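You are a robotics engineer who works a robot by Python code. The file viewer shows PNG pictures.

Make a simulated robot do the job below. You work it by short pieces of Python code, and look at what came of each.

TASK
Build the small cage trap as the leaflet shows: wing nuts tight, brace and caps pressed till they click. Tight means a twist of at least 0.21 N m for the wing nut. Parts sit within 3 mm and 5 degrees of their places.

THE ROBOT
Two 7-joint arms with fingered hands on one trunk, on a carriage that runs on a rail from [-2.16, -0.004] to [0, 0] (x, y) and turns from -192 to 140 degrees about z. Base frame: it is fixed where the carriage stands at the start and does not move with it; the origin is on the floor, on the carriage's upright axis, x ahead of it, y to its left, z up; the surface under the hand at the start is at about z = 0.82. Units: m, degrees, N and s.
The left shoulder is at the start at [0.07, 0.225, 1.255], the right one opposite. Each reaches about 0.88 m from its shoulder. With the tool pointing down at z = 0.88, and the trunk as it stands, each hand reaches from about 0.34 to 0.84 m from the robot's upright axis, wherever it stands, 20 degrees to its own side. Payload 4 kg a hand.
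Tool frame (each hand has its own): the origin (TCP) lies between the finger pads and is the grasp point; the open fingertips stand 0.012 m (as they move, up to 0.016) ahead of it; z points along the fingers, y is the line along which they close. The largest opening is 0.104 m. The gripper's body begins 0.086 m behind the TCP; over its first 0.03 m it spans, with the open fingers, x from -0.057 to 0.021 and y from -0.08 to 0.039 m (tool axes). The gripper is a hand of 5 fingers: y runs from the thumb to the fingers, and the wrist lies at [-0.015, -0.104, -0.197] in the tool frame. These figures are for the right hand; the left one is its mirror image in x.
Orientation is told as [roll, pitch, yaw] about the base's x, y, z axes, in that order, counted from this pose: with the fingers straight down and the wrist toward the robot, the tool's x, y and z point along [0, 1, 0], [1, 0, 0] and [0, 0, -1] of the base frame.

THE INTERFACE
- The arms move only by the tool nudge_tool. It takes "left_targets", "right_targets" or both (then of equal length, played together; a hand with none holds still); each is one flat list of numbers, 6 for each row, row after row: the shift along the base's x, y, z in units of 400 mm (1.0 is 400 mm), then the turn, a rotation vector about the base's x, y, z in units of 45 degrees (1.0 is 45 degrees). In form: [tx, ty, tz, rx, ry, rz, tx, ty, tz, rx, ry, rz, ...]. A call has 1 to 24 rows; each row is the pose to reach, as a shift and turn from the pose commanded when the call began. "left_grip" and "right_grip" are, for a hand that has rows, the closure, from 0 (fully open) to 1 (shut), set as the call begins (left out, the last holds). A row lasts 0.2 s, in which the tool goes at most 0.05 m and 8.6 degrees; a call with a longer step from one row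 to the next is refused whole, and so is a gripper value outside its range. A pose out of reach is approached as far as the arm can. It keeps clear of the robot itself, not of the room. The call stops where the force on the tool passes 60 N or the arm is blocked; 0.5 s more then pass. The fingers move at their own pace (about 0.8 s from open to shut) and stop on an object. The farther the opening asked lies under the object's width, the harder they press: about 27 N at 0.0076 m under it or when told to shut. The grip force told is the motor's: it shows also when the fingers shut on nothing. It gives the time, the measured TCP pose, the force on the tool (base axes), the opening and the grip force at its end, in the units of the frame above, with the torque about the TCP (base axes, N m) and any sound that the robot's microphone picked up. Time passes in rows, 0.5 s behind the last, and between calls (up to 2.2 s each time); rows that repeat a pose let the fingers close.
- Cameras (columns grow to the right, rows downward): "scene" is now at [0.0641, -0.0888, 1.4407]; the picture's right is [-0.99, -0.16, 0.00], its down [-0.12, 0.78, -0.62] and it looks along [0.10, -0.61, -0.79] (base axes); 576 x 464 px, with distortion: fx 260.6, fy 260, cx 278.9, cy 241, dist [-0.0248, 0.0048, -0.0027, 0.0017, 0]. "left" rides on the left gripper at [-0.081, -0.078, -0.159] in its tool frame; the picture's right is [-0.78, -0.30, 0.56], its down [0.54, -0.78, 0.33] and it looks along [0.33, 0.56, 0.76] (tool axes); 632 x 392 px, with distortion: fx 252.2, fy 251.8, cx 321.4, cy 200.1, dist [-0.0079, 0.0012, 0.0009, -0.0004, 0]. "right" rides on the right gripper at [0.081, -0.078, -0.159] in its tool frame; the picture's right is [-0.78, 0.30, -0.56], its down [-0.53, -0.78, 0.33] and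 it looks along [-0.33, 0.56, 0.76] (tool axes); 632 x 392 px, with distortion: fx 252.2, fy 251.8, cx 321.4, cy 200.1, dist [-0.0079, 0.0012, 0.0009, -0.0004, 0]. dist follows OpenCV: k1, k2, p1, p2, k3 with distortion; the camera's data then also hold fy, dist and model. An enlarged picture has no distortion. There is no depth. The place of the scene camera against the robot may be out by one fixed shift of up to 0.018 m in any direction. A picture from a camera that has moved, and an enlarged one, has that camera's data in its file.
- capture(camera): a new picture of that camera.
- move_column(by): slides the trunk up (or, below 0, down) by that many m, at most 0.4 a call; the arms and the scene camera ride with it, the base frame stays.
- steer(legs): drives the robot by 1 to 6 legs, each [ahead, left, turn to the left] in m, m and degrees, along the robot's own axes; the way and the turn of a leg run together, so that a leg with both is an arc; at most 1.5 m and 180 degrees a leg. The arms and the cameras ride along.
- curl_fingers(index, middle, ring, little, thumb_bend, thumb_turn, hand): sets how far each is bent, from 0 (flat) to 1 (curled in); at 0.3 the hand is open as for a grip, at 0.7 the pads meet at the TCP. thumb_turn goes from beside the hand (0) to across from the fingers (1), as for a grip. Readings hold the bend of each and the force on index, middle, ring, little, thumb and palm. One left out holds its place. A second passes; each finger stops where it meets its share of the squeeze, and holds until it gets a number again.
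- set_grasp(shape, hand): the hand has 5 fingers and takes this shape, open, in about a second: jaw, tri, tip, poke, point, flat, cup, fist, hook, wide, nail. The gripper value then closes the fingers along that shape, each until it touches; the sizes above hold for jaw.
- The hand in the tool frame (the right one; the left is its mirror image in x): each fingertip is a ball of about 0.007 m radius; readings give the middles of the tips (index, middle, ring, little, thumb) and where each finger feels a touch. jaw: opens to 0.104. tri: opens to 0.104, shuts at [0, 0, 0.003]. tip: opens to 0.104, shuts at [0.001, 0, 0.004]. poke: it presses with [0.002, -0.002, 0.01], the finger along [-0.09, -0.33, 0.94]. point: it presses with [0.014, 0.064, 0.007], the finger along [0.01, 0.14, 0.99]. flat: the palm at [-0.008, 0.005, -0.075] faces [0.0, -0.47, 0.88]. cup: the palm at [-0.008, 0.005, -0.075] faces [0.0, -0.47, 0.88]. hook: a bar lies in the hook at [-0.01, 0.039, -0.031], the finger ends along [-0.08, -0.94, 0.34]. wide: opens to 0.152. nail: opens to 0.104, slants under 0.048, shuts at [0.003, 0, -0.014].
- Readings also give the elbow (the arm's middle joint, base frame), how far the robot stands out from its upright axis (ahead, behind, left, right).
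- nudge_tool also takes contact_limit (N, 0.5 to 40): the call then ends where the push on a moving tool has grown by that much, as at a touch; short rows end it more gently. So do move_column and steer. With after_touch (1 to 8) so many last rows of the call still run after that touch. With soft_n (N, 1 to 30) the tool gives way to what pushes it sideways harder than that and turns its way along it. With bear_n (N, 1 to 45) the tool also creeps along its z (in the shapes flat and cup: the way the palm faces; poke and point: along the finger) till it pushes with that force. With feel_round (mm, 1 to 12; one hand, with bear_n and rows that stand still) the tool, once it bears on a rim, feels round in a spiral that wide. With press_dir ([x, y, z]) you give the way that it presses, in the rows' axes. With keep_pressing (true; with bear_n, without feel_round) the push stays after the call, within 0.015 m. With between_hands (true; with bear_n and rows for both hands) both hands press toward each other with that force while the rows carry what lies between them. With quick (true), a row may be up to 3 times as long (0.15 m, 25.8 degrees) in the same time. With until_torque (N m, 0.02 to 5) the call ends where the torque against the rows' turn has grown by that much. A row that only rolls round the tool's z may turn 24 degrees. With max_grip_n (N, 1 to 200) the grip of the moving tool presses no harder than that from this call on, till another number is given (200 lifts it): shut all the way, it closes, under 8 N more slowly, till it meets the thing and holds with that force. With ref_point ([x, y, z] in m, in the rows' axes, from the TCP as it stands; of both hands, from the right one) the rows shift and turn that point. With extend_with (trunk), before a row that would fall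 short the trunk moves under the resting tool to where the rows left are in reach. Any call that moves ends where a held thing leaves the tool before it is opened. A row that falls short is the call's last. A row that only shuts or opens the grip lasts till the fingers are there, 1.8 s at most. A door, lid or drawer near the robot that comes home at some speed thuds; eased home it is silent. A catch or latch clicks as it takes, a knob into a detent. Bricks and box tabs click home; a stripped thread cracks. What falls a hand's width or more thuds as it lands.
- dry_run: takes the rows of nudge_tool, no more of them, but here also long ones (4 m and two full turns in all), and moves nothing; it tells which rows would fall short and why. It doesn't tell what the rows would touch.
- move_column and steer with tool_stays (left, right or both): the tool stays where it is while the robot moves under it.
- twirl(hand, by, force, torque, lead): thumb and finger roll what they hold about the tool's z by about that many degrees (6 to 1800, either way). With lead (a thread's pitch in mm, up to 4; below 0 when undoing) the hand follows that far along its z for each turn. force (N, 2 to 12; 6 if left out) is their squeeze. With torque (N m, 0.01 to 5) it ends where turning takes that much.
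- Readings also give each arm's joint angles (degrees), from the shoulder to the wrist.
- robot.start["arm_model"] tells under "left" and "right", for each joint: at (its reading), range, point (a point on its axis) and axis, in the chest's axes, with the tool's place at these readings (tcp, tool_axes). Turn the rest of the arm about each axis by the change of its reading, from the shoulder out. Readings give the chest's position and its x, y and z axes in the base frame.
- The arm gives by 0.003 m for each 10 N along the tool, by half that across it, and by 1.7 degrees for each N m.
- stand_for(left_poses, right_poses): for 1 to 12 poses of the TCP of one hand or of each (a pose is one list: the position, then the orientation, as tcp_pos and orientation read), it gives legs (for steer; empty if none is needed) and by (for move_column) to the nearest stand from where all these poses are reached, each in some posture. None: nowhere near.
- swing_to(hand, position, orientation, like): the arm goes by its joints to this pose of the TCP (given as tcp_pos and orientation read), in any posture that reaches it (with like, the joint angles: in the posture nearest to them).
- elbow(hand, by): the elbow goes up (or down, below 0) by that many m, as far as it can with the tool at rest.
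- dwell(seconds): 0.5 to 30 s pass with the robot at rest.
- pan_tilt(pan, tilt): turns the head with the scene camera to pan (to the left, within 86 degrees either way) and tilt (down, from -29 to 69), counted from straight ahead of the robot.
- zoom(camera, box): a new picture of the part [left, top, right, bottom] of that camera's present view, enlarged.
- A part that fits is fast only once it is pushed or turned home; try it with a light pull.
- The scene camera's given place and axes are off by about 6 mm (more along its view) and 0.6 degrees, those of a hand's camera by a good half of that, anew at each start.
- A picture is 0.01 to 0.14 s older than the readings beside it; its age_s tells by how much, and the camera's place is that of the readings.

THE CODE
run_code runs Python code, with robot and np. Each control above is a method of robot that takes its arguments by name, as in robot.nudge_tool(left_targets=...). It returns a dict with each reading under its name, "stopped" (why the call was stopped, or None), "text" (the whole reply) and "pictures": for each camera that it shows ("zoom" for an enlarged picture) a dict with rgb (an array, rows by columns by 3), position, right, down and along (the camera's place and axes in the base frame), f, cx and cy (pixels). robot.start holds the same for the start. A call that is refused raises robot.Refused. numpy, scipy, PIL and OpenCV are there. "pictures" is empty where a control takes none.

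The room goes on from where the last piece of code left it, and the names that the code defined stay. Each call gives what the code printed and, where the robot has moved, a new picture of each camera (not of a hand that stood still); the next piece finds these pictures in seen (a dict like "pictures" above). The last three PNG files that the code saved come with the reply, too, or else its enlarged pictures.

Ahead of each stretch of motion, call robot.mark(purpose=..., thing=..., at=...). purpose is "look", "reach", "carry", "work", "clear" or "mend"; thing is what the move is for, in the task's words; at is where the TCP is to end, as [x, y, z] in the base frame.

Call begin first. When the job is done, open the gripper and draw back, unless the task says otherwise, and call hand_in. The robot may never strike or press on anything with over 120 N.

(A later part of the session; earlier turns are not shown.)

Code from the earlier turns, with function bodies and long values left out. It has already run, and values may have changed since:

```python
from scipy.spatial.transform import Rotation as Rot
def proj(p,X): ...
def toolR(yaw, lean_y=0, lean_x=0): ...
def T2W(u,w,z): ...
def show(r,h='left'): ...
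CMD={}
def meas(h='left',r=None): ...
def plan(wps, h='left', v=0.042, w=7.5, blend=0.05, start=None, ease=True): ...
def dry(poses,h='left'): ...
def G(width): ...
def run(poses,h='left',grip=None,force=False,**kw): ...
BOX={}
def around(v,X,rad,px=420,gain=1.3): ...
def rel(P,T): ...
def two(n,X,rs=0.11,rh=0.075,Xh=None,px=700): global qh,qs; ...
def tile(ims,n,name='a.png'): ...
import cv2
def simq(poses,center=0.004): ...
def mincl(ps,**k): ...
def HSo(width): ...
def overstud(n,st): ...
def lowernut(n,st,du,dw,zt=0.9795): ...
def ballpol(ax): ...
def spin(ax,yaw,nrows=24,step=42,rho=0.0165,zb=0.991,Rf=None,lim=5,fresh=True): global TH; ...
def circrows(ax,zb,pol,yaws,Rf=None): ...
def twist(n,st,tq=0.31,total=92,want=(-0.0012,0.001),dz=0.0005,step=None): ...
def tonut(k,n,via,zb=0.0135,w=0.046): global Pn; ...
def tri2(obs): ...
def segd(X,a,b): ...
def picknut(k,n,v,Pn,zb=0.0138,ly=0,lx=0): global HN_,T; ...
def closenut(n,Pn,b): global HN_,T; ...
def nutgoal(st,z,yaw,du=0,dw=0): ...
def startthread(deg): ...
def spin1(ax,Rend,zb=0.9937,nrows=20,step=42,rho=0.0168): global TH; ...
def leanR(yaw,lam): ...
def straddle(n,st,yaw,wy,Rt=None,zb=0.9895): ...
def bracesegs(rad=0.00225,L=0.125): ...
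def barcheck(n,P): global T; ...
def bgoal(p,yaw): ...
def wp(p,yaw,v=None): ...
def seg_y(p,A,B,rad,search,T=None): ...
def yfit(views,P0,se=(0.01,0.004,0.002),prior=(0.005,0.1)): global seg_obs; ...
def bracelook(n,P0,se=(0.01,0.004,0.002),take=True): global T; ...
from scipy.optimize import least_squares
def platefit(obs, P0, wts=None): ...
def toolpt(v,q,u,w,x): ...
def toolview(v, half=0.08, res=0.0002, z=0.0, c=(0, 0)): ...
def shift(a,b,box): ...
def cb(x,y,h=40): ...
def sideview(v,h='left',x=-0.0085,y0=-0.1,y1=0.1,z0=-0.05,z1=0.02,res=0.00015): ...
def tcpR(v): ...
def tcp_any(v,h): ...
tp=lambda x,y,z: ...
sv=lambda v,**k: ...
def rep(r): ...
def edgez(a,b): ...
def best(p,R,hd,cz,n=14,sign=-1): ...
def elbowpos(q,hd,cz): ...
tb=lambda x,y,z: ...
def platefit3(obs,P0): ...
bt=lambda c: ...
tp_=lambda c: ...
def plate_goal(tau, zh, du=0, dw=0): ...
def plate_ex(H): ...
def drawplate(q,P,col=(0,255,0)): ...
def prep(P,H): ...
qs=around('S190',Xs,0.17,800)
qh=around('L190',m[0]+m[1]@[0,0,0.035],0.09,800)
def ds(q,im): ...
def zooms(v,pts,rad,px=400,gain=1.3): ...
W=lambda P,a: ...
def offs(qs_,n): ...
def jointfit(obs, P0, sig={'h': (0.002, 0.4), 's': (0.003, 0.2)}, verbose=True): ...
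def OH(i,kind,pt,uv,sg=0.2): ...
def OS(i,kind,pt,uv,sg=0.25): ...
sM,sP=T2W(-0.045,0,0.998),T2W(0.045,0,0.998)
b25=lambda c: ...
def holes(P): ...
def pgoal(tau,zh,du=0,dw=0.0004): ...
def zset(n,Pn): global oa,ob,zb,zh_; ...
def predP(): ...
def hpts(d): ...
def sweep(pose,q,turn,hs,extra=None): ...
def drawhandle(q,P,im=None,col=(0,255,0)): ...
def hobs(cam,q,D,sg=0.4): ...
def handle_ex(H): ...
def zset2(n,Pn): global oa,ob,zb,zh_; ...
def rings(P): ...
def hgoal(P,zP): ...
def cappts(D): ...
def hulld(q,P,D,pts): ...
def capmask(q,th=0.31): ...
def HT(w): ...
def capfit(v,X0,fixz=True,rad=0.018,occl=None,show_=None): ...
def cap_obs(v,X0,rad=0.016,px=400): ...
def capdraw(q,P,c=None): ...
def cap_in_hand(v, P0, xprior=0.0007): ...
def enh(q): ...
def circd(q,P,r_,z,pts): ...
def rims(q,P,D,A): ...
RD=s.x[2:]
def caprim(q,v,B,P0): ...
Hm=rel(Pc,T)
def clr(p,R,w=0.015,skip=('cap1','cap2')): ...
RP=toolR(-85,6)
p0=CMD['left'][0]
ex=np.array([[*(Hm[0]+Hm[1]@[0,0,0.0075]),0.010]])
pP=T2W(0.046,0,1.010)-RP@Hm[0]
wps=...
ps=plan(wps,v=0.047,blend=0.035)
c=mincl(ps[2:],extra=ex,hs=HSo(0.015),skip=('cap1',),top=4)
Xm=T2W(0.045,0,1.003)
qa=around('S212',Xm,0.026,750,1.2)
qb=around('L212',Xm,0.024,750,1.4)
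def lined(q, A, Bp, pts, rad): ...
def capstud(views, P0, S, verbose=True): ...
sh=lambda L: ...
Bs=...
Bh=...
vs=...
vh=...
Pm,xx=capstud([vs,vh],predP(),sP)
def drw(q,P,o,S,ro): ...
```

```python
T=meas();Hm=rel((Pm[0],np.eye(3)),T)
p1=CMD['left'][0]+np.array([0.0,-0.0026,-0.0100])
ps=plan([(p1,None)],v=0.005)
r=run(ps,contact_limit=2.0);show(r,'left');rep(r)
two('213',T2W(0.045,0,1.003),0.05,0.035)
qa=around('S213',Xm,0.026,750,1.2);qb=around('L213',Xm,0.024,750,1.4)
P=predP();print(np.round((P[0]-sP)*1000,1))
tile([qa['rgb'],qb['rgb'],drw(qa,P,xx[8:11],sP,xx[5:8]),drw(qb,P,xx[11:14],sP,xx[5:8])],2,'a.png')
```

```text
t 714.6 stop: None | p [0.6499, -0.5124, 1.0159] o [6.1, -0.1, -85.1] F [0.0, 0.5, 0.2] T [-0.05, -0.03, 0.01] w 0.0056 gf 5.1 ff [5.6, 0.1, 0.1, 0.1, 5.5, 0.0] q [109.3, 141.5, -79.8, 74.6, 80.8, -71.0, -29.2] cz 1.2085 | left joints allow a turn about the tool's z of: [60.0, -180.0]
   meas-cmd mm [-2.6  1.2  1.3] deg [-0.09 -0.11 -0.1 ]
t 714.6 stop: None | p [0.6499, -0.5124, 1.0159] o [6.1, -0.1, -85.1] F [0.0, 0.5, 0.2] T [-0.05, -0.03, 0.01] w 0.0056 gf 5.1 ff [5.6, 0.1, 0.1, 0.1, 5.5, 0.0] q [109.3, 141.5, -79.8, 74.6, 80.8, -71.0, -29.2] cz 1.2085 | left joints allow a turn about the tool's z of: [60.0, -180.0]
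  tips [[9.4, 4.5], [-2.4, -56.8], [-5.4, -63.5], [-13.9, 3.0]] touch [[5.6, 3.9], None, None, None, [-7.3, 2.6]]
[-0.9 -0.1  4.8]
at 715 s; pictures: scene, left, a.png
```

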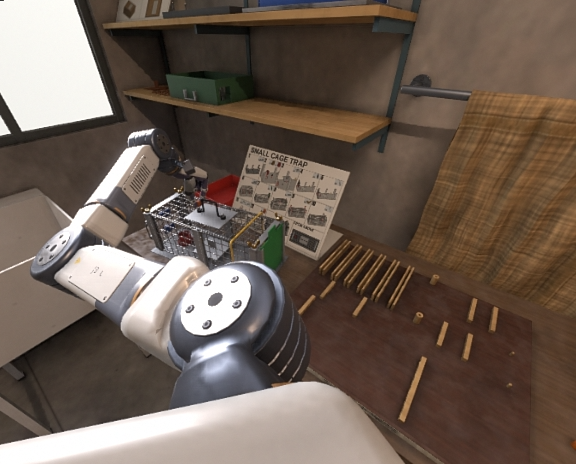

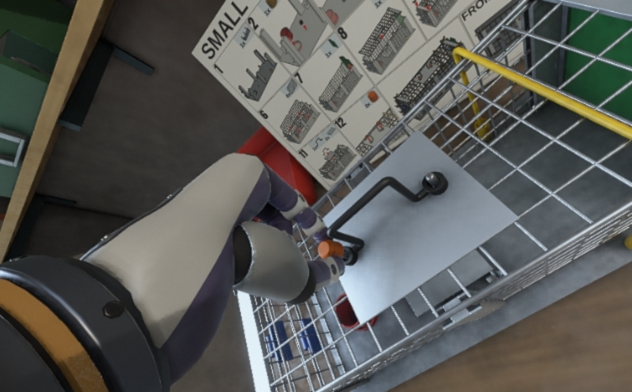

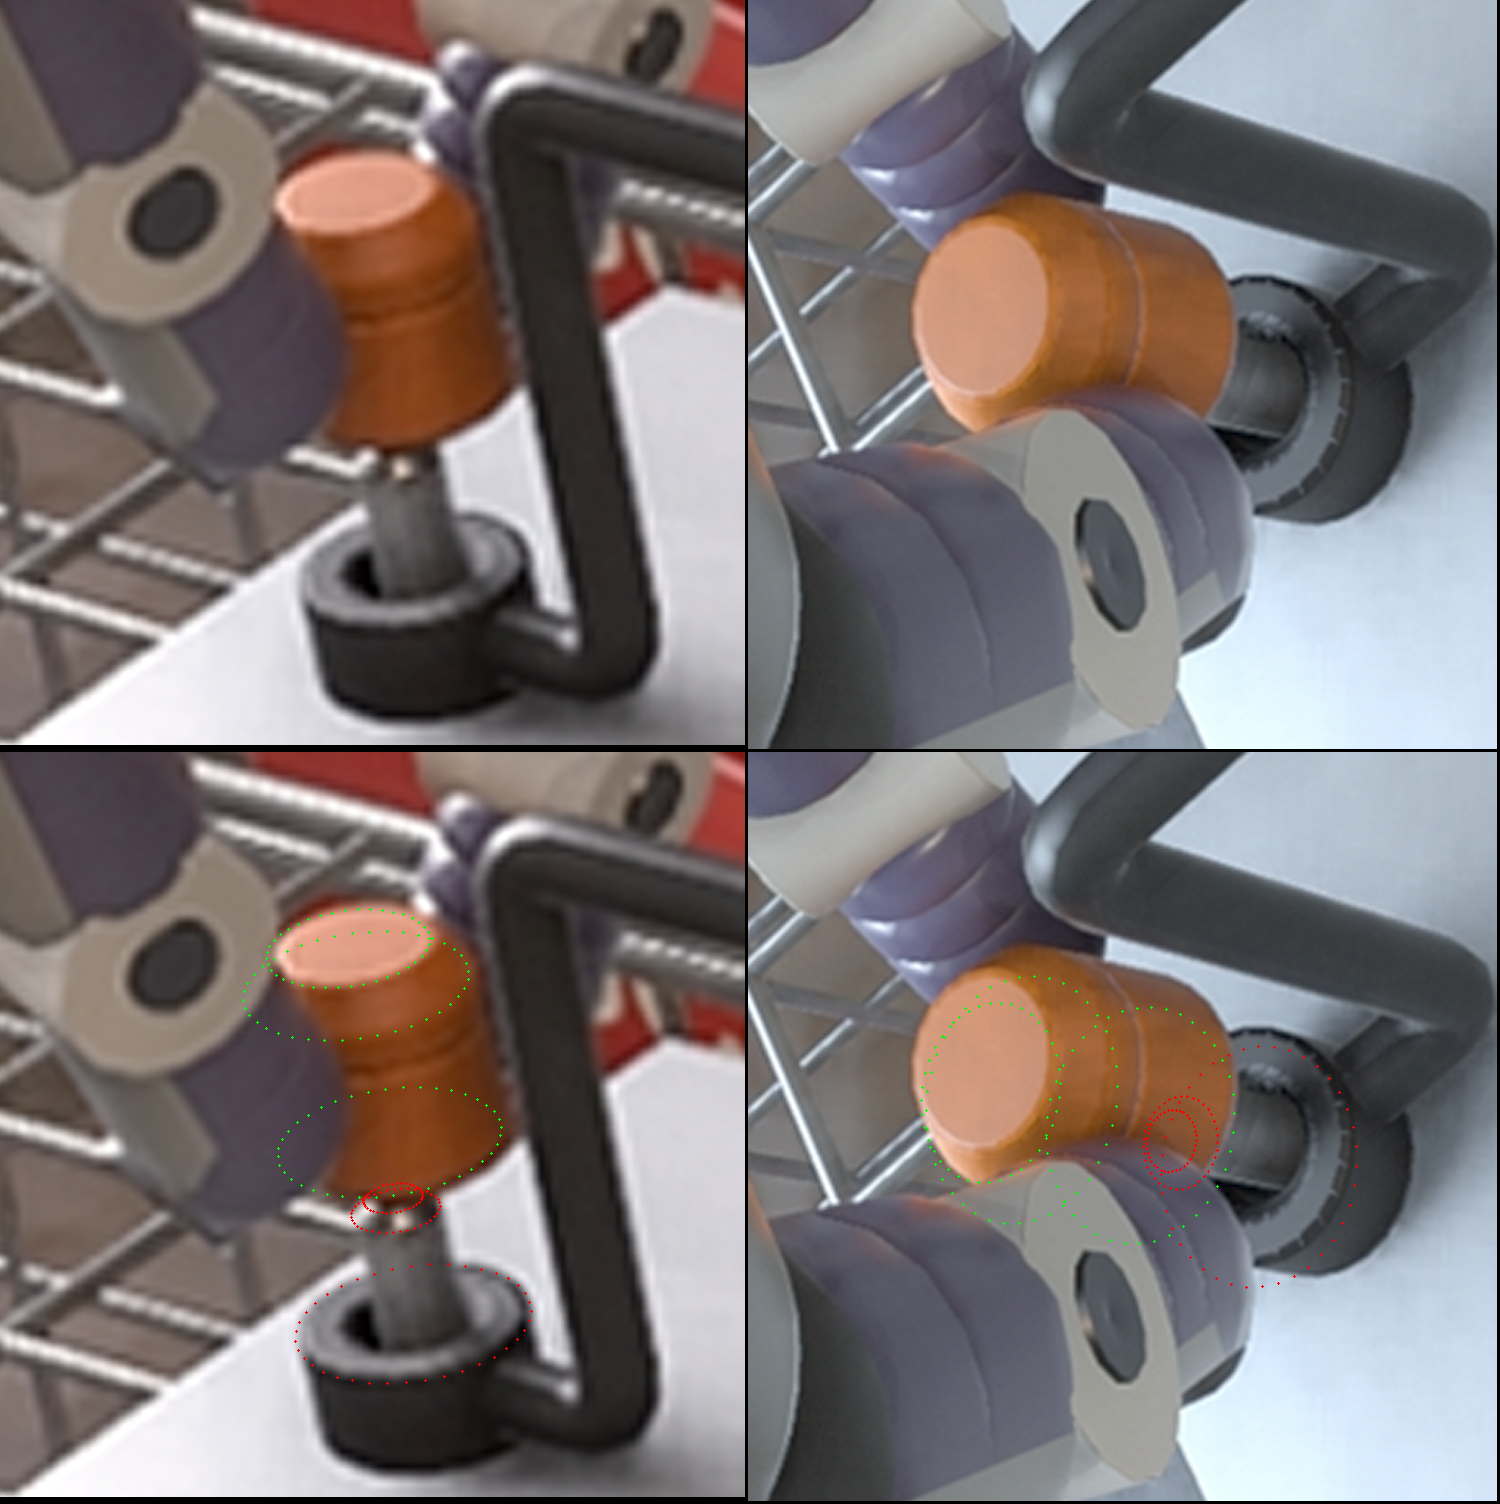

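```python
o_=qa['rgb'].shape[1]+3;print(o_)
sh=lambda L:[(x-o_,y) for x,y in L]
Bs=dict(top=[(277,206),(434,183),(365,152),(350,235),(305,170),(410,219),(300,230),(415,160)],gr=[(350,322),(395,319),(440,305),(478,278)],base=[(330,442),(375,450),(425,447),(470,433),(505,405)])
Bh=dict(top=sh([(916,320),(1048,297),(995,225),(968,397),(938,253),(1031,362),(1033,248),(930,375)]),gr=sh([(1105,217),(1136,270),(1143,325),(1128,385)]),base=sh([(1200,243),(1228,290),(1235,345),(1223,395),(1208,418)]))
vs=(qa,Bs,[(364,490),(378,590),(443,465),(463,575)],np.array([394,449]),[(302,588),(528,555),(410,630),(345,622),(490,606),(335,541),(490,520)],0.00025)
vh=(qb,Bh,sh([(1238,332),(1290,344),(1215,424),(1275,438)]),None,sh([(1250,276),(1352,388),(1262,514),(1322,303),(1322,483)]),0.00015)
Pm,xx=capstud([vs,vh],predP(),sP)
tile([drw(qa,Pm,xx[8:11],sP,xx[5:8]),drw(qb,Pm,xx[11:14],sP,xx[5:8])],2,'a.png')
```

```text
748
[[-0.6, -0.6, 2.4, 0.5, 1.7, 0.8, -0.2, 1.3, -1.1, -0.3, -0.1, -0.1, -0.0, 1.0, 1.9, 2.1, 1.0], [-0.7, 1.4, -0.3, -1.3], [0.5, -0.2], [-1.6, -1.0, -0.0, -1.3, -0.3, -0.8, -0.4]]
[[0.2, -1.1, -1.8, -1.7, -0.3, -1.4, -1.2, 0.4, 0.8, 0.3, 1.1, 1.5, -0.3, -0.4, 0.2, 0.5, -0.3], [1.4, 1.2, 0.3, 0.6], [-0.5, -0.6, -0.8, -0.3, 1.1]]
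cap base - stud tip mm [-1.31 -0.6   4.53] sd [0.76 0.52 0.49] axis [ 0.047 -0.001  0.999] sd [0.012 0.01 ]
ring off [0.51 0.36 0.07] cam offs [-2.7  1.2  0.4 -1.2 -0.5  1.3]
at 715 s; pictures: a.png
```

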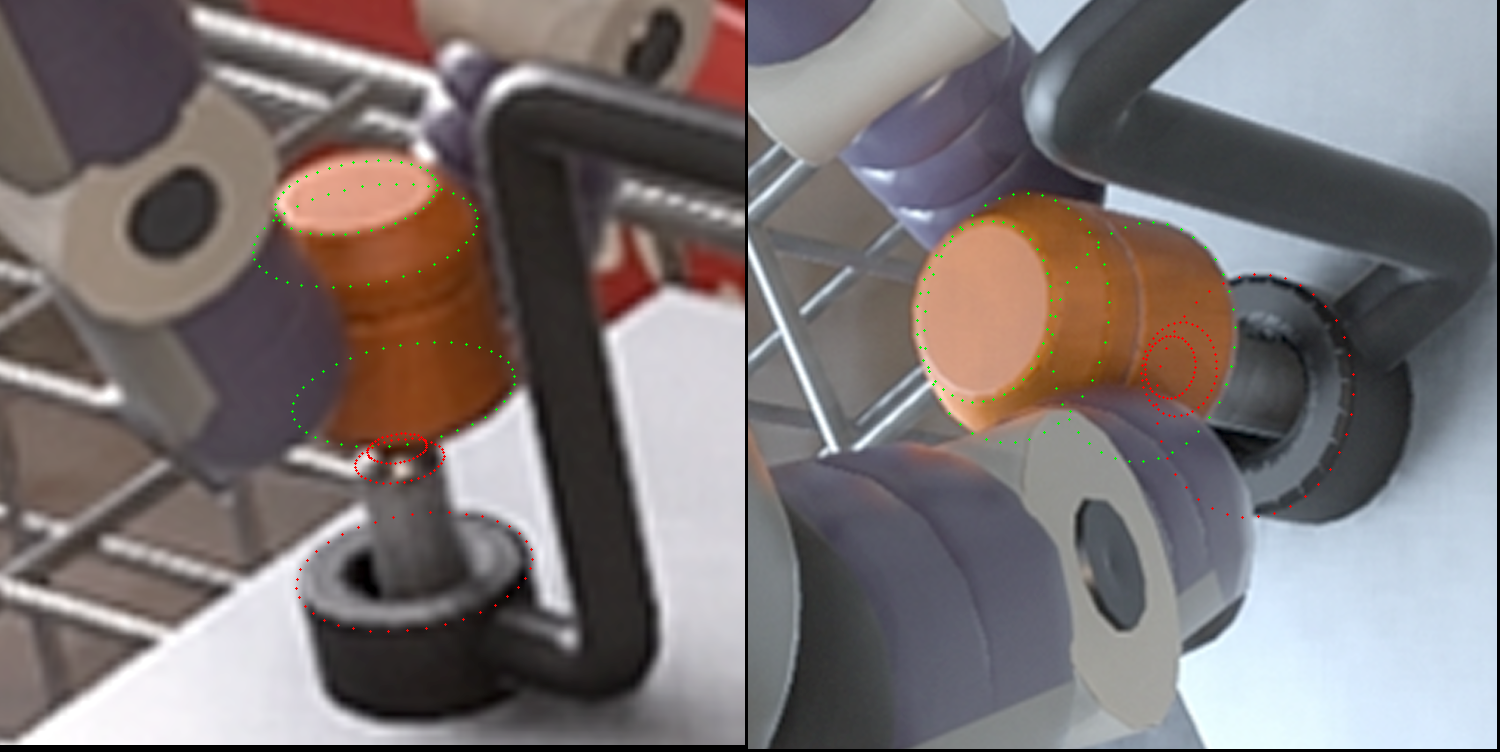

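```python
T=meas();Hm=rel((Pm[0],np.eye(3)),T)
p0,R0=CMD['left'];d=np.array([0.0014,0.0005,0])
ps=[(p0+d*0.7+[0,0,-0.001],R0),(p0+d+[0,0,-0.0022],R0)]+[(p0+d+[0,0,-0.0022-0.0014*k],R0) for k in range(1,10)]
robot.mark(purpose='carry',thing='cap',at=[float(x) for x in ps[-1][0]])
r=run(ps,contact_limit=2.0);rep(r);print(r['text'][:600])
two('214',T2W(0.045,0,1.003),0.05,0.035)
qa=around('S214',Xm,0.026,750,1.2);qb=around('L214',Xm,0.024,750,1.4)
P=predP();print(np.round((P[0]-sP)*1000,1))
tile([qa['rgb'],qb['rgb']],2,'a.png')
```

```text
t 717.5 stop: stopped in row 11 (left hand): the force on the tool changed by as much as was asked; the commanded pose now lies on the row's line, as far along as the tool got | p [0.6508, -0.5127, 1.0023] o [6.1, -0.2, -85.1] F [-0.1, 0.9, 0.0] T [0.02, -0.02, 0.03] w 0.0073 gf 4.6 ff [5.8, 0.0, 0.0, 0.0, 5.5, 0.1] q [110.5, 141.9, -81.4, 74.3, 80.4, -69.8, -29.9] cz 1.2085 | left joints allow a turn about the tool's z of: [60.0, -180.0] / stopped in row 11 (left hand): the force on the tool changed by as much as was asked; the commanded pose now lies on the row's line, as far along as the tool got
  tips [[9.4, 4.5], [-2.4, -56.8], [-5.4, -63.5], [-14.4, 3.8]] touch [[5.4, 3.9], None, None, None, [-9.0, 2.2]]
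time_s: 717.5
left_tcp_pos: [0.6508, -0.5127, 1.0023]
left_orientation: [6.1, -0.2, -85.1]
left_contact_force: [-0.1, 0.9, 0.0]
left_torque: [0.02, -0.02, 0.03]
left_gripper_width: 0.0073
left_gripper_force: 4.6
left_shape: tip
left_bend: [0.66, 1.0, 1.0, 1.0, 0.65, 1.0]
left_finger forces: [5.8, 0.0, 0.0, 0.0, 5.5, 0.1]
left_fingertips: [[-0.0009, 0.0094, 0.0045], [0.0091, -0.0024, -0.0568], [0.0244, -0.0054, -0.0635], [0.0379, -0.0067, -0.0686], [0.0002, -0.0144, 0.0038]]
left_touch: [[-0.001, 0.0054, 0.0039], -, -, -, [0.0005, -0.009, 0.0022]]
left_joint angles: [110.5, 141.9, -81.4, 74.3, 
[-0.4 -0.9 -9.1]
at 717 s; pictures: scene, left, a.png
```

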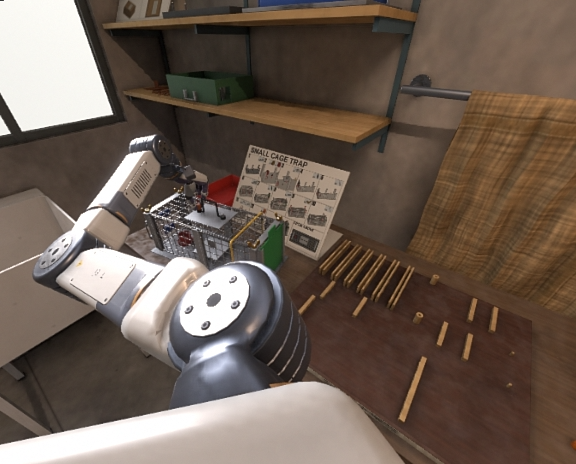

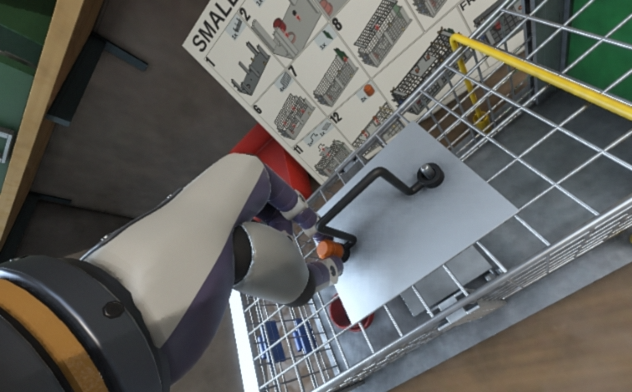

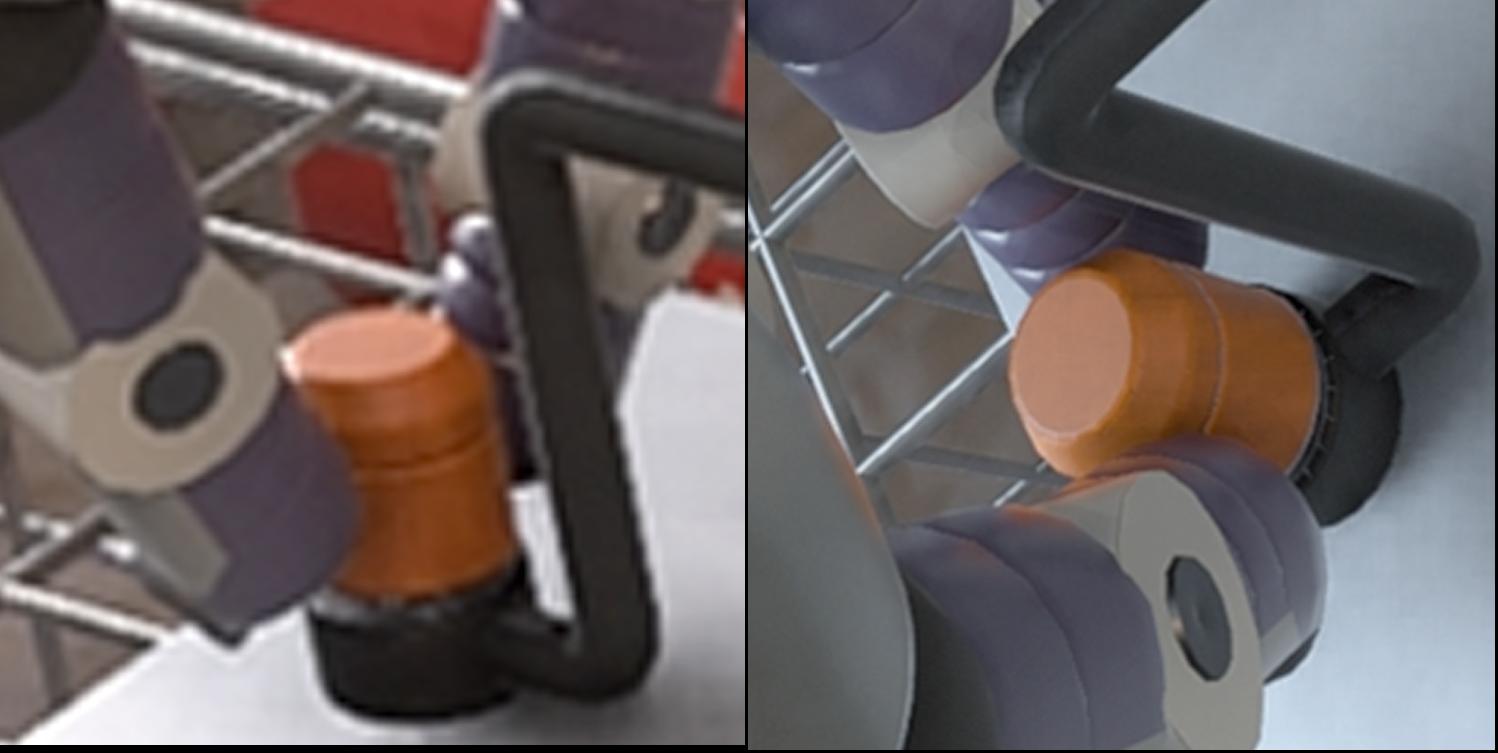

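```python
print([l for l in r['text'].split('\n') if 'sound' in l.lower() or 'heard' in l.lower()], [k for k in r.keys()])
p0,R0=CMD['left'];print(np.round((meas()[0]-p0)*1000,1))
ps=[(p0,R0)]+[(p0+[0,0.0003,-0.0012*k],R0) for k in range(1,9)]
robot.mark(purpose='work',thing='cap',at=[float(x) for x in ps[-1][0]+[0,0,0.005]])
r=run(ps,grip=1.0,max_grip_n=15,contact_limit=20);rep(r);print(r['text'][-700:])
two('215',T2W(0.045,0,1.003),0.05,0.035)
qa=around('S215',Xm,0.026,750,1.2);qb=around('L215',Xm,0.024,750,1.4)
tile([qa['rgb'],qb['rgb']],2,'a.png')
```

```text
[] ['stopped', 'text', 'time_s', 'left_tcp_pos', 'left_orientation', 'left_contact_force', 'left_torque', 'left_gripper_width', 'left_gripper_force', 'left_shape', 'left_bend', 'left_finger forces', 'left_fingertips', 'left_touch', 'left_joint angles', 'left_elbow', 'right_tcp_pos', 'right_orientation', 'right_contact_force', 'right_torque', 'right_gripper_width', 'right_gripper_force', 'right_shape', 'right_bend', 'right_finger forces', 'right_fingertips', 'right_joint angles', 'right_elbow', "left joints allow a turn about the tool's z of", 'trunk travel left (down, up)', 'robot x, y, heading', 'stands out', 'chest position', 'chest axes', 'head pan, tilt', 'stopped in row 11 (left hand)', 'pictures']
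[0. 0. 0.]
t 719.5 stop: None | p [0.6515, -0.5135, 0.9997] o [6.2, -0.4, -85.2] F [-0.2, 1.2, 9.3] T [-0.02, 0.05, 0.01] w 0.0072 gf 14.6 ff [14.9, 0.0, 0.0, 0.0, 15.9, 0.0] q [111.0, 141.9, -82.1, 74.0, 80.3, -69.1, -30.3] cz 1.2091 | left joints allow a turn about the tool's z of: [60.0, -180.0] / heard: snap
   meas-cmd mm [ 0.7 -1.1  7. ] deg [-0.19 -0.12 -0.1 ]
  tips [[9.3, 3.3], [-2.3, -59.0], [-4.3, -65.4], [-12.4, 2.9]] touch [[5.6, 4.0], None, None, None, [-8.3, 1.8]]
, 0.3, 0.3, 0.97]
right_finger forces: [0.1, 0.1, 0.0, 0.0, 0.1, 0.0]
right_fingertips: [[0.0062, 0.0574, 0.0027], [-0.0113, 0.0592, 0.0049], [-0.0281, 0.0589, -0.0002], [-0.043, 0.0571, -0.0197], [-0.0004, -0.0592, 0.0012]]
right_joint angles: [31.4, 130.8, -81.1, 89.8, -1.8, 40.8, 97.1]
right_elbow: [-0.3609, 0.3391, 1.3876]
left joints allow a turn about the tool's z of: [60.0, -180.0]
trunk travel left (down, up): [-0.704, 0.236]
robot x, y, heading: [0.0017, -0.0027, -129.8]
stands out: [1.619, 0.246, 0.882, 1.911]
chest position: [-0.0023, 0.0008, 1.2091]
chest axes: [[-0.6379, -0.7701, 0.0001], [0.7701, -0.6379, 0.0018], [-0.0013, 0.0012, 1.0]]
head pan, tilt: [78.0, 38.1]
heard: snap
at 720 s; pictures: scene, left, a.png
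```

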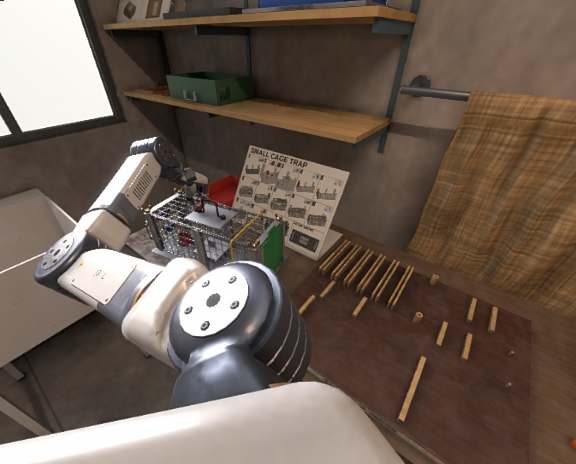

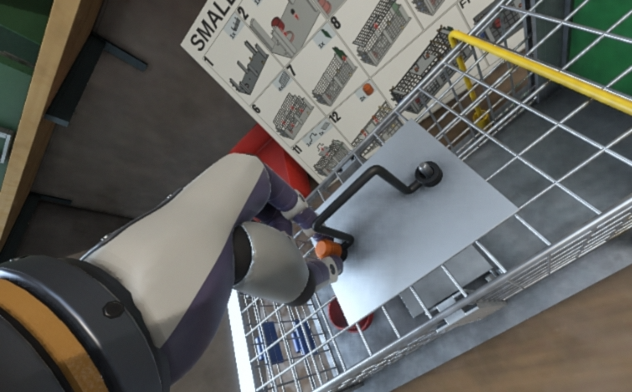

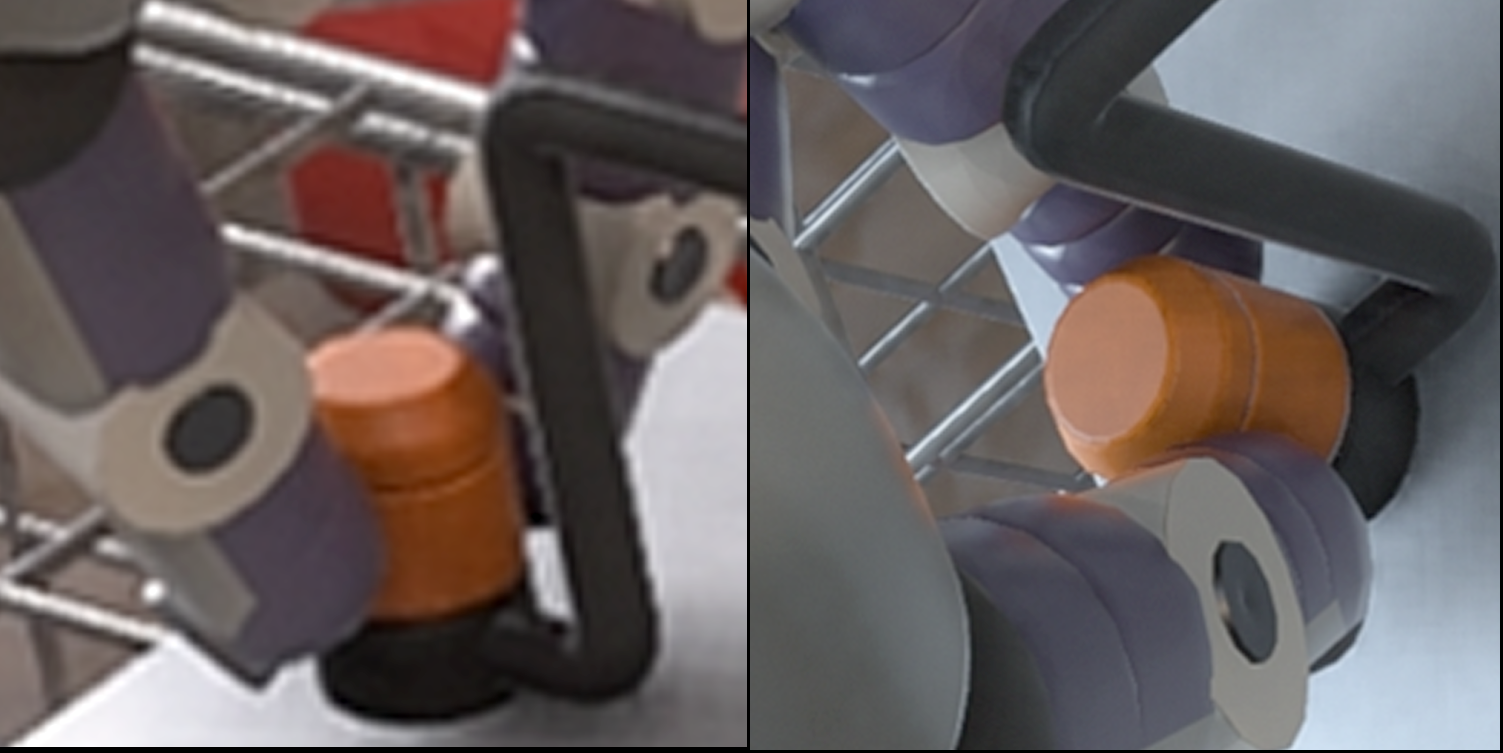

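```python
p0,R0=CMD['left'];pt=np.array([0.6510,-0.5128,1.0045])
ps=[(p0+(pt-p0)*t,R0) for t in (0.35,0.65,0.85,1.0)]
robot.mark(purpose='work',thing='cap',at=[float(x) for x in pt])
r=run(ps,max_grip_n=8);rep(r);print(r['text'][-120:])
two('216',T2W(0.045,0,1.003),0.05,0.035)
qa=around('S216',Xm,0.026,750,1.2);qb=around('L216',Xm,0.024,750,1.4)
tile([qa['rgb'],qb['rgb']],2,'a.png')
```

```text
t 720.8 stop: None | p [0.6475, -0.5176, 1.0037] o [5.9, 0.1, -85.3] F [-8.4, -1.4, -2.5] T [0.05, 0.1, 0.04] w 0.003 gf 7.5 ff [5.2, 0.0, 0.0, 0.1, 8.5, 0.0] q [110.3, 141.3, -81.4, 73.9, 80.7, -70.1, -29.6] cz 1.2095 | left joints allow a turn about the tool's z of: [60.0, -180.0]
   meas-cmd mm [-3.5 -4.8 -0.8] deg [ 0.28  0.22 -0.2 ]
  tips [[2.0, 2.6], [-2.3, -59.0], [-3.7, -66.4], [-8.0, 1.7]] touch [[1.1, 2.8], None, None, None, [-8.5, 8.4]]
est axes: [[-0.6379, -0.7701, -0.0013], [0.7701, -0.6379, 0.0009], [-0.0015, -0.0004, 1.0]]
head pan, tilt: [78.0, 38.1]
at 721 s; pictures: scene, left, a.png
```

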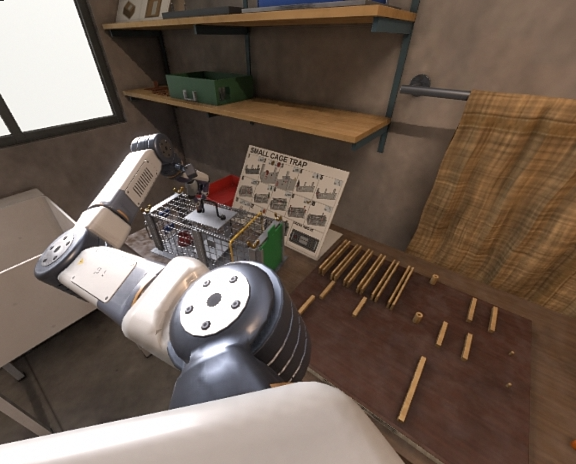

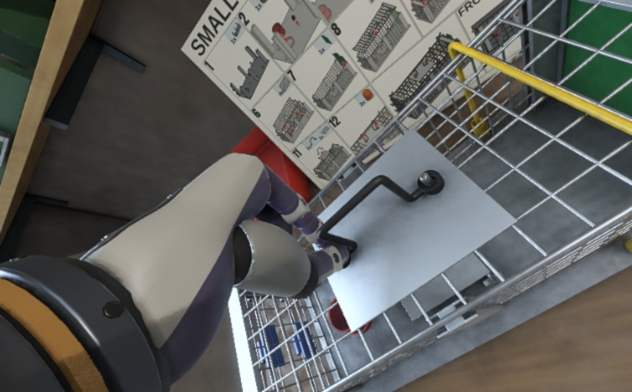

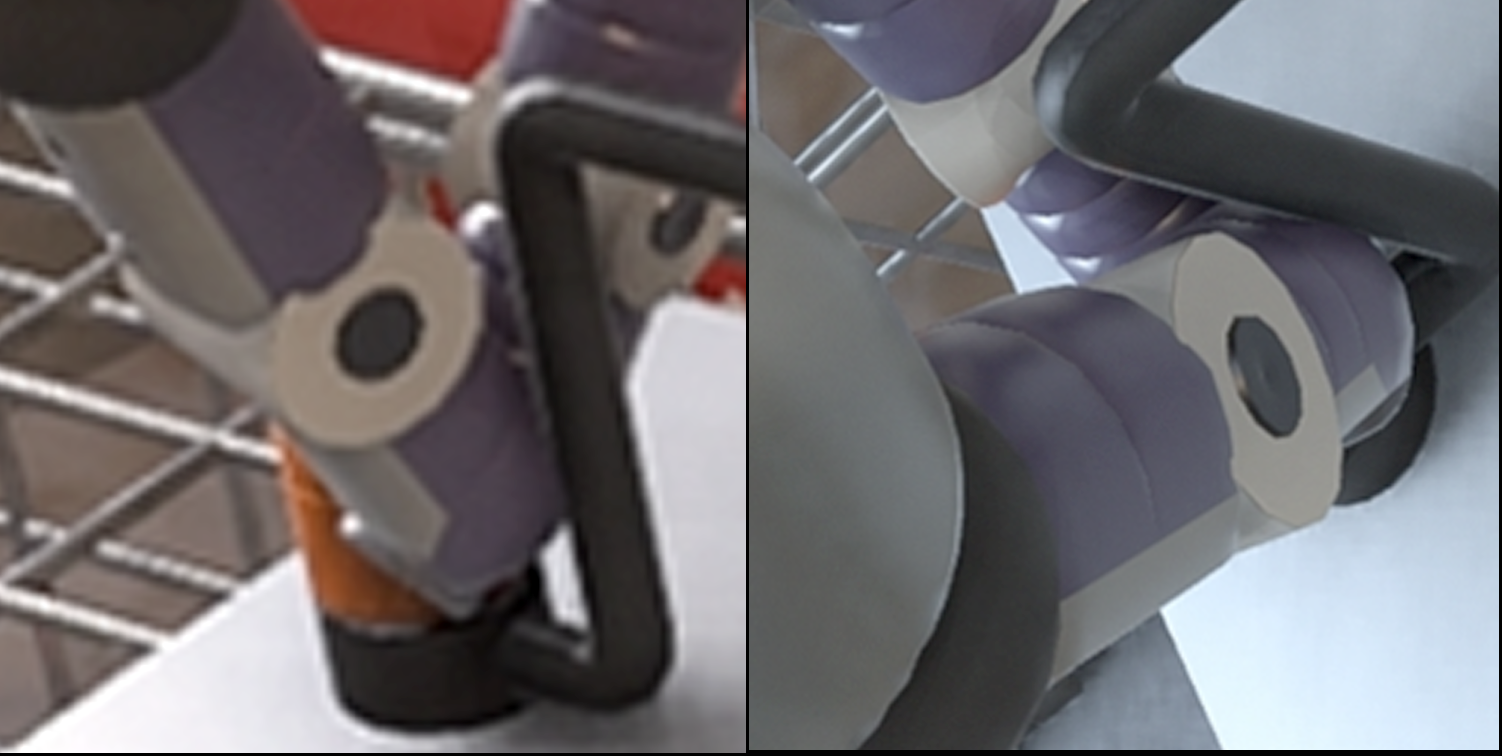

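```python
p0,R0=CMD['left']
up=np.array([0.6525,-0.5120,1.072])
ps=[(p0,R0),(p0,R0)]+plan([(p0+[0.0005,0.0005,0.02],None,0.012),(up,None,0.025)],blend=0.01)
print(len(ps),[clr(p,R,0.026)[0] for p,R in ps])
robot.mark(purpose='clear',thing='cap',at=[float(x) for x in up])
r=run(ps,grip=G(0.027));rep(r);print(r['text'][-120:])
two('217',T2W(0.02,0,1.0),0.07,0.06)
qa=around('S217',Xm,0.026,750,1.2);qb=around('L217',Xm,0.03,750,1.4)
tile([qa['rgb'],qb['rgb'],ds(qs,qs['rgb'].copy()),qh['rgb']],2,'a.png')
```

```text
7 [(8.0, 'hs1', 3), (8.0, 'hs1', 3), (10.3, 'hs1', 3), (13.3, 'hlegP', 0), (14.5, 'hbar', 0), (25.4, 'hbar', 0), (33.6, 'hbar', 0)]
t 724.9 stop: None | p [0.654, -0.5137, 1.0705] o [5.9, -0.2, -84.9] F [0.4, 0.4, -0.8] T [0.0, 0.02, -0.02] w 0.0278 gf 0.1 ff [0.0, 0.1, 0.2, 0.0, 0.1, 0.1] q [103.5, 139.3, -72.6, 72.9, 83.2, -75.6, -27.9] cz 1.2099 | left joints allow a turn about the tool's z of: [60.0, -180.0]
   meas-cmd mm [ 1.5 -1.7 -1.5] deg [-0.02  0.2   0.2 ]
  tips [[19.8, 3.9], [-4.4, -47.2], [-7.0, -55.9], [-22.5, 2.9]] touch [None, None, None, None, None]
014, 1.2099]
chest axes: [[-0.6379, -0.7702, 0.0], [0.7702, -0.6379, 0.0], [0.0, 0.0, 1.0]]
head pan, tilt: [78.0, 38.1]
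at 725 s; pictures: scene, left, a.png
```

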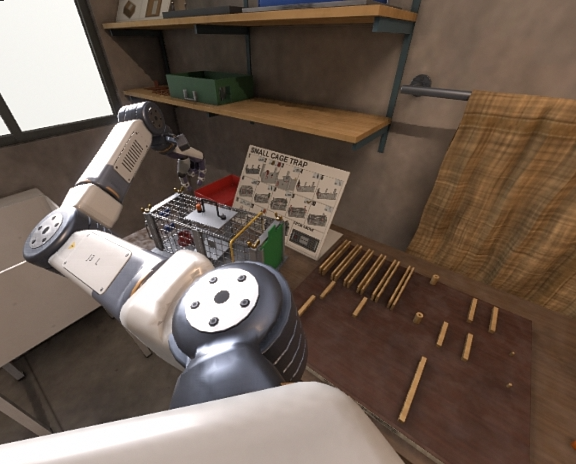

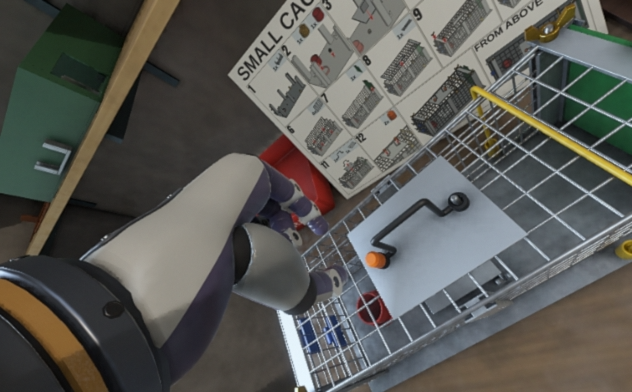

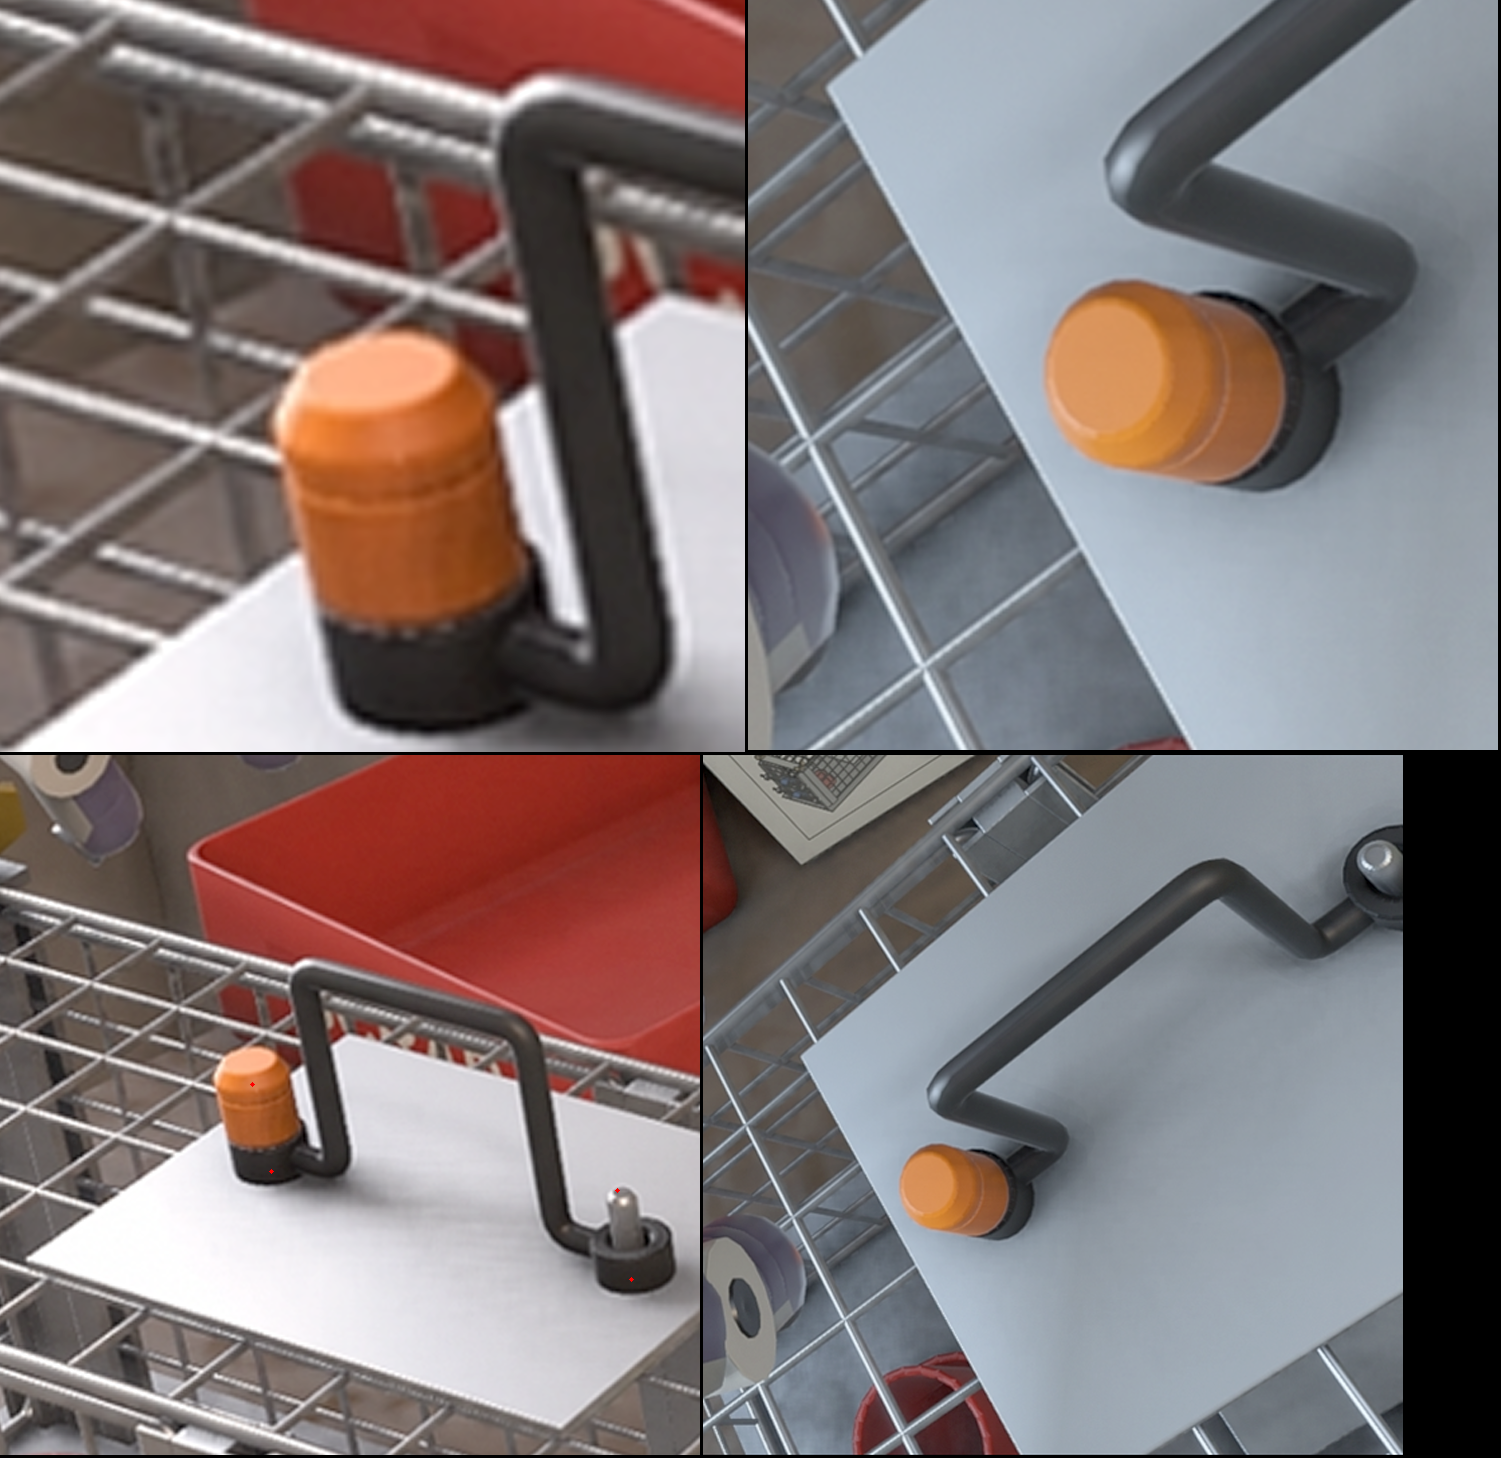

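```python
BOX['cap1']=(T2W(0.045,0,0.995),np.array([0.0075,0.0075,0.008]),BOX['hbar'][2])
def tcp_for_ball(bm,R):return bm-R@np.array([0,0,0.0037])
for yaw in(-80,-90,-100,-110,-125):
    for ln in(15,22,28,35):
        R=toolR(yaw,ln);p=tcp_for_ball(T2W(-0.045,0,0.998),R)
        a=clr(p,R,0.015,skip=('hs0','cap2'));b=clr(p,R,0.027,skip=('hs0','cap2'))
        print(yaw,ln,a[:2],b[:1],'|',dry([(p,R)])[:40].replace('\n',' '),simq(plan([(p,R)],v=0.05,start=meas()))[-1])
```

```text
-80 15 [(3.0, 'hbar', 11), (3.0, 'hlegM', 11)] [(3.0, 'hbar', 11)] | every row is in reach left fingertips at [143. 145. -83. 102.  42. -91. -20.   0.]
-80 22 [(5.5, 'hbar', 11), (5.5, 'hlegM', 11)] [(5.5, 'hbar', 11)] | every row is in reach left fingertips at [162. 145. -84. 106.  24. -98. -35.   0.]
-80 28 [(8.6, 'hbar', 11), (8.6, 'hlegM', 11)] [(8.6, 'hbar', 11)] | every row is in reach left fingertips at [168. 145. -86. 107.  15. -98. -41.   6.]
-80 35 [(9.7, 'hlegM', 3), (10.3, 'gplate', 0)] [(10.3, 'gplate', 0)] | every row is in reach left fingertips at [168. 145. -89. 108.  10. -96. -42.  14.]
-90 15 [(3.0, 'hbar', 11), (3.0, 'hlegM', 11)] [(3.0, 'hbar', 11)] | every row is in reach left fingertips at [141. 145. -81.  99.  50. -90. -30.   0.]
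-90 22 [(5.6, 'hbar', 11), (5.6, 'hlegM', 11)] [(5.6, 'hbar', 11)] | every row is in reach left fingertips at [160. 145. -81. 104.  32. -98. -43.   0.]
-90 28 [(7.6, 'hlegM', 3), (8.7, 'hbar', 11)] [(8.7, 'hbar', 11)] | every row is in reach left fingertips at [168. 145. -82. 106.  23. -99. -51.   5.]
-90 35 [(7.7, 'hlegM', 3), (10.3, 'gplate', 0)] [(10.3, 'gplate', 0)] | every row is in reach left fingertips at [168. 145. -85. 108.  19. -97. -52.  16.]
-100 15 [(3.2, 'hbar', 11), (3.2, 'hlegM', 11)] [(3.2, 'hbar', 11)] | every row is in reach left fingertips at [136. 145. -80.  96.  60. -88. -38.   0.]
-100 22 [(5.4, 'hlegM', 3), (5.7, 'hbar', 11)] [(5.7, 'hbar', 11)] | every row is in reach left fingertips at [155. 145. -79. 101.  43. -97. -50.   0.]
-100 28 [(5.4, 'hlegM', 3), (8.8, 'hbar', 11)] [(8.8, 'hbar', 11)] | every row is in reach left fingertips at [ 168.  145.  -79.  105.   30. -100.  -61.    2.]
-100 35 [(5.5, 'hlegM', 3), (10.3, 'gplate', 0)] [(9.1, 'hlegM', 3)] | every row is in reach left fingertips at [168. 145. -80. 106.  28. -98. -63.  15.]
-110 15 [(3.0, 'hlegM', 3), (3.9, 'hbar', 11)] [(3.9, 'hbar', 11)] | every row is in reach left fingertips at [128. 145. -81.  92.  73. -83. -47.   0.]
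-110 22 [(3.1, 'hlegM', 3), (6.1, 'hbar', 11)] [(6.1, 'hbar', 11)] | every row is in reach left fingertips at [148. 145. -77.  98.  54. -95. -56.   0.]
-110 28 [(3.2, 'hlegM', 3), (9.0, 'hbar', 11)] [(6.5, 'hlegM', 3)] | every row is in reach left fingertips at [ 164.  145.  -76.  102.   40. -101.  -68.    0.]
-110 35 [(3.2, 'hlegM', 3), (10.3, 'gplate', 0)] [(6.5, 'hlegM', 3)] | every row is in reach left fingertips at [ 168.  145.  -76.  104.   35. -100.  -73.   10.]
-125 15 [(-0.6, 'hlegM', 3), (5.8, 'hbar', 11)] [(2.6, 'hlegM', 3)] | every row is in reach left fingertips at [116. 144. -83.  84.  91. -78. -63.   0.]
-125 22 [(-0.5, 'hlegM', 3), (7.1, 'hbar', 11)] [(2.7, 'hlegM', 3)] | every row is in reach left fingertips at [134. 145. -78.  91.  73. -89. -67.   0.]
-125 28 [(-0.4, 'hlegM', 3), (9.4, 'hbar', 11)] [(2.8, 'hlegM', 3)] | every row is in reach left fingertips at [151. 145. -74.  96.  59. -98. -75.   0.]
-125 35 [(-0.3, 'hlegM', 3), (10.3, 'gplate', 0)] [(2.8, 'hlegM', 3)] | every row is in reach left fingertips at [ 168.  145.  -71.  101.   45. -104.  -87.    0.]
at 725 s; pictures: scene
```

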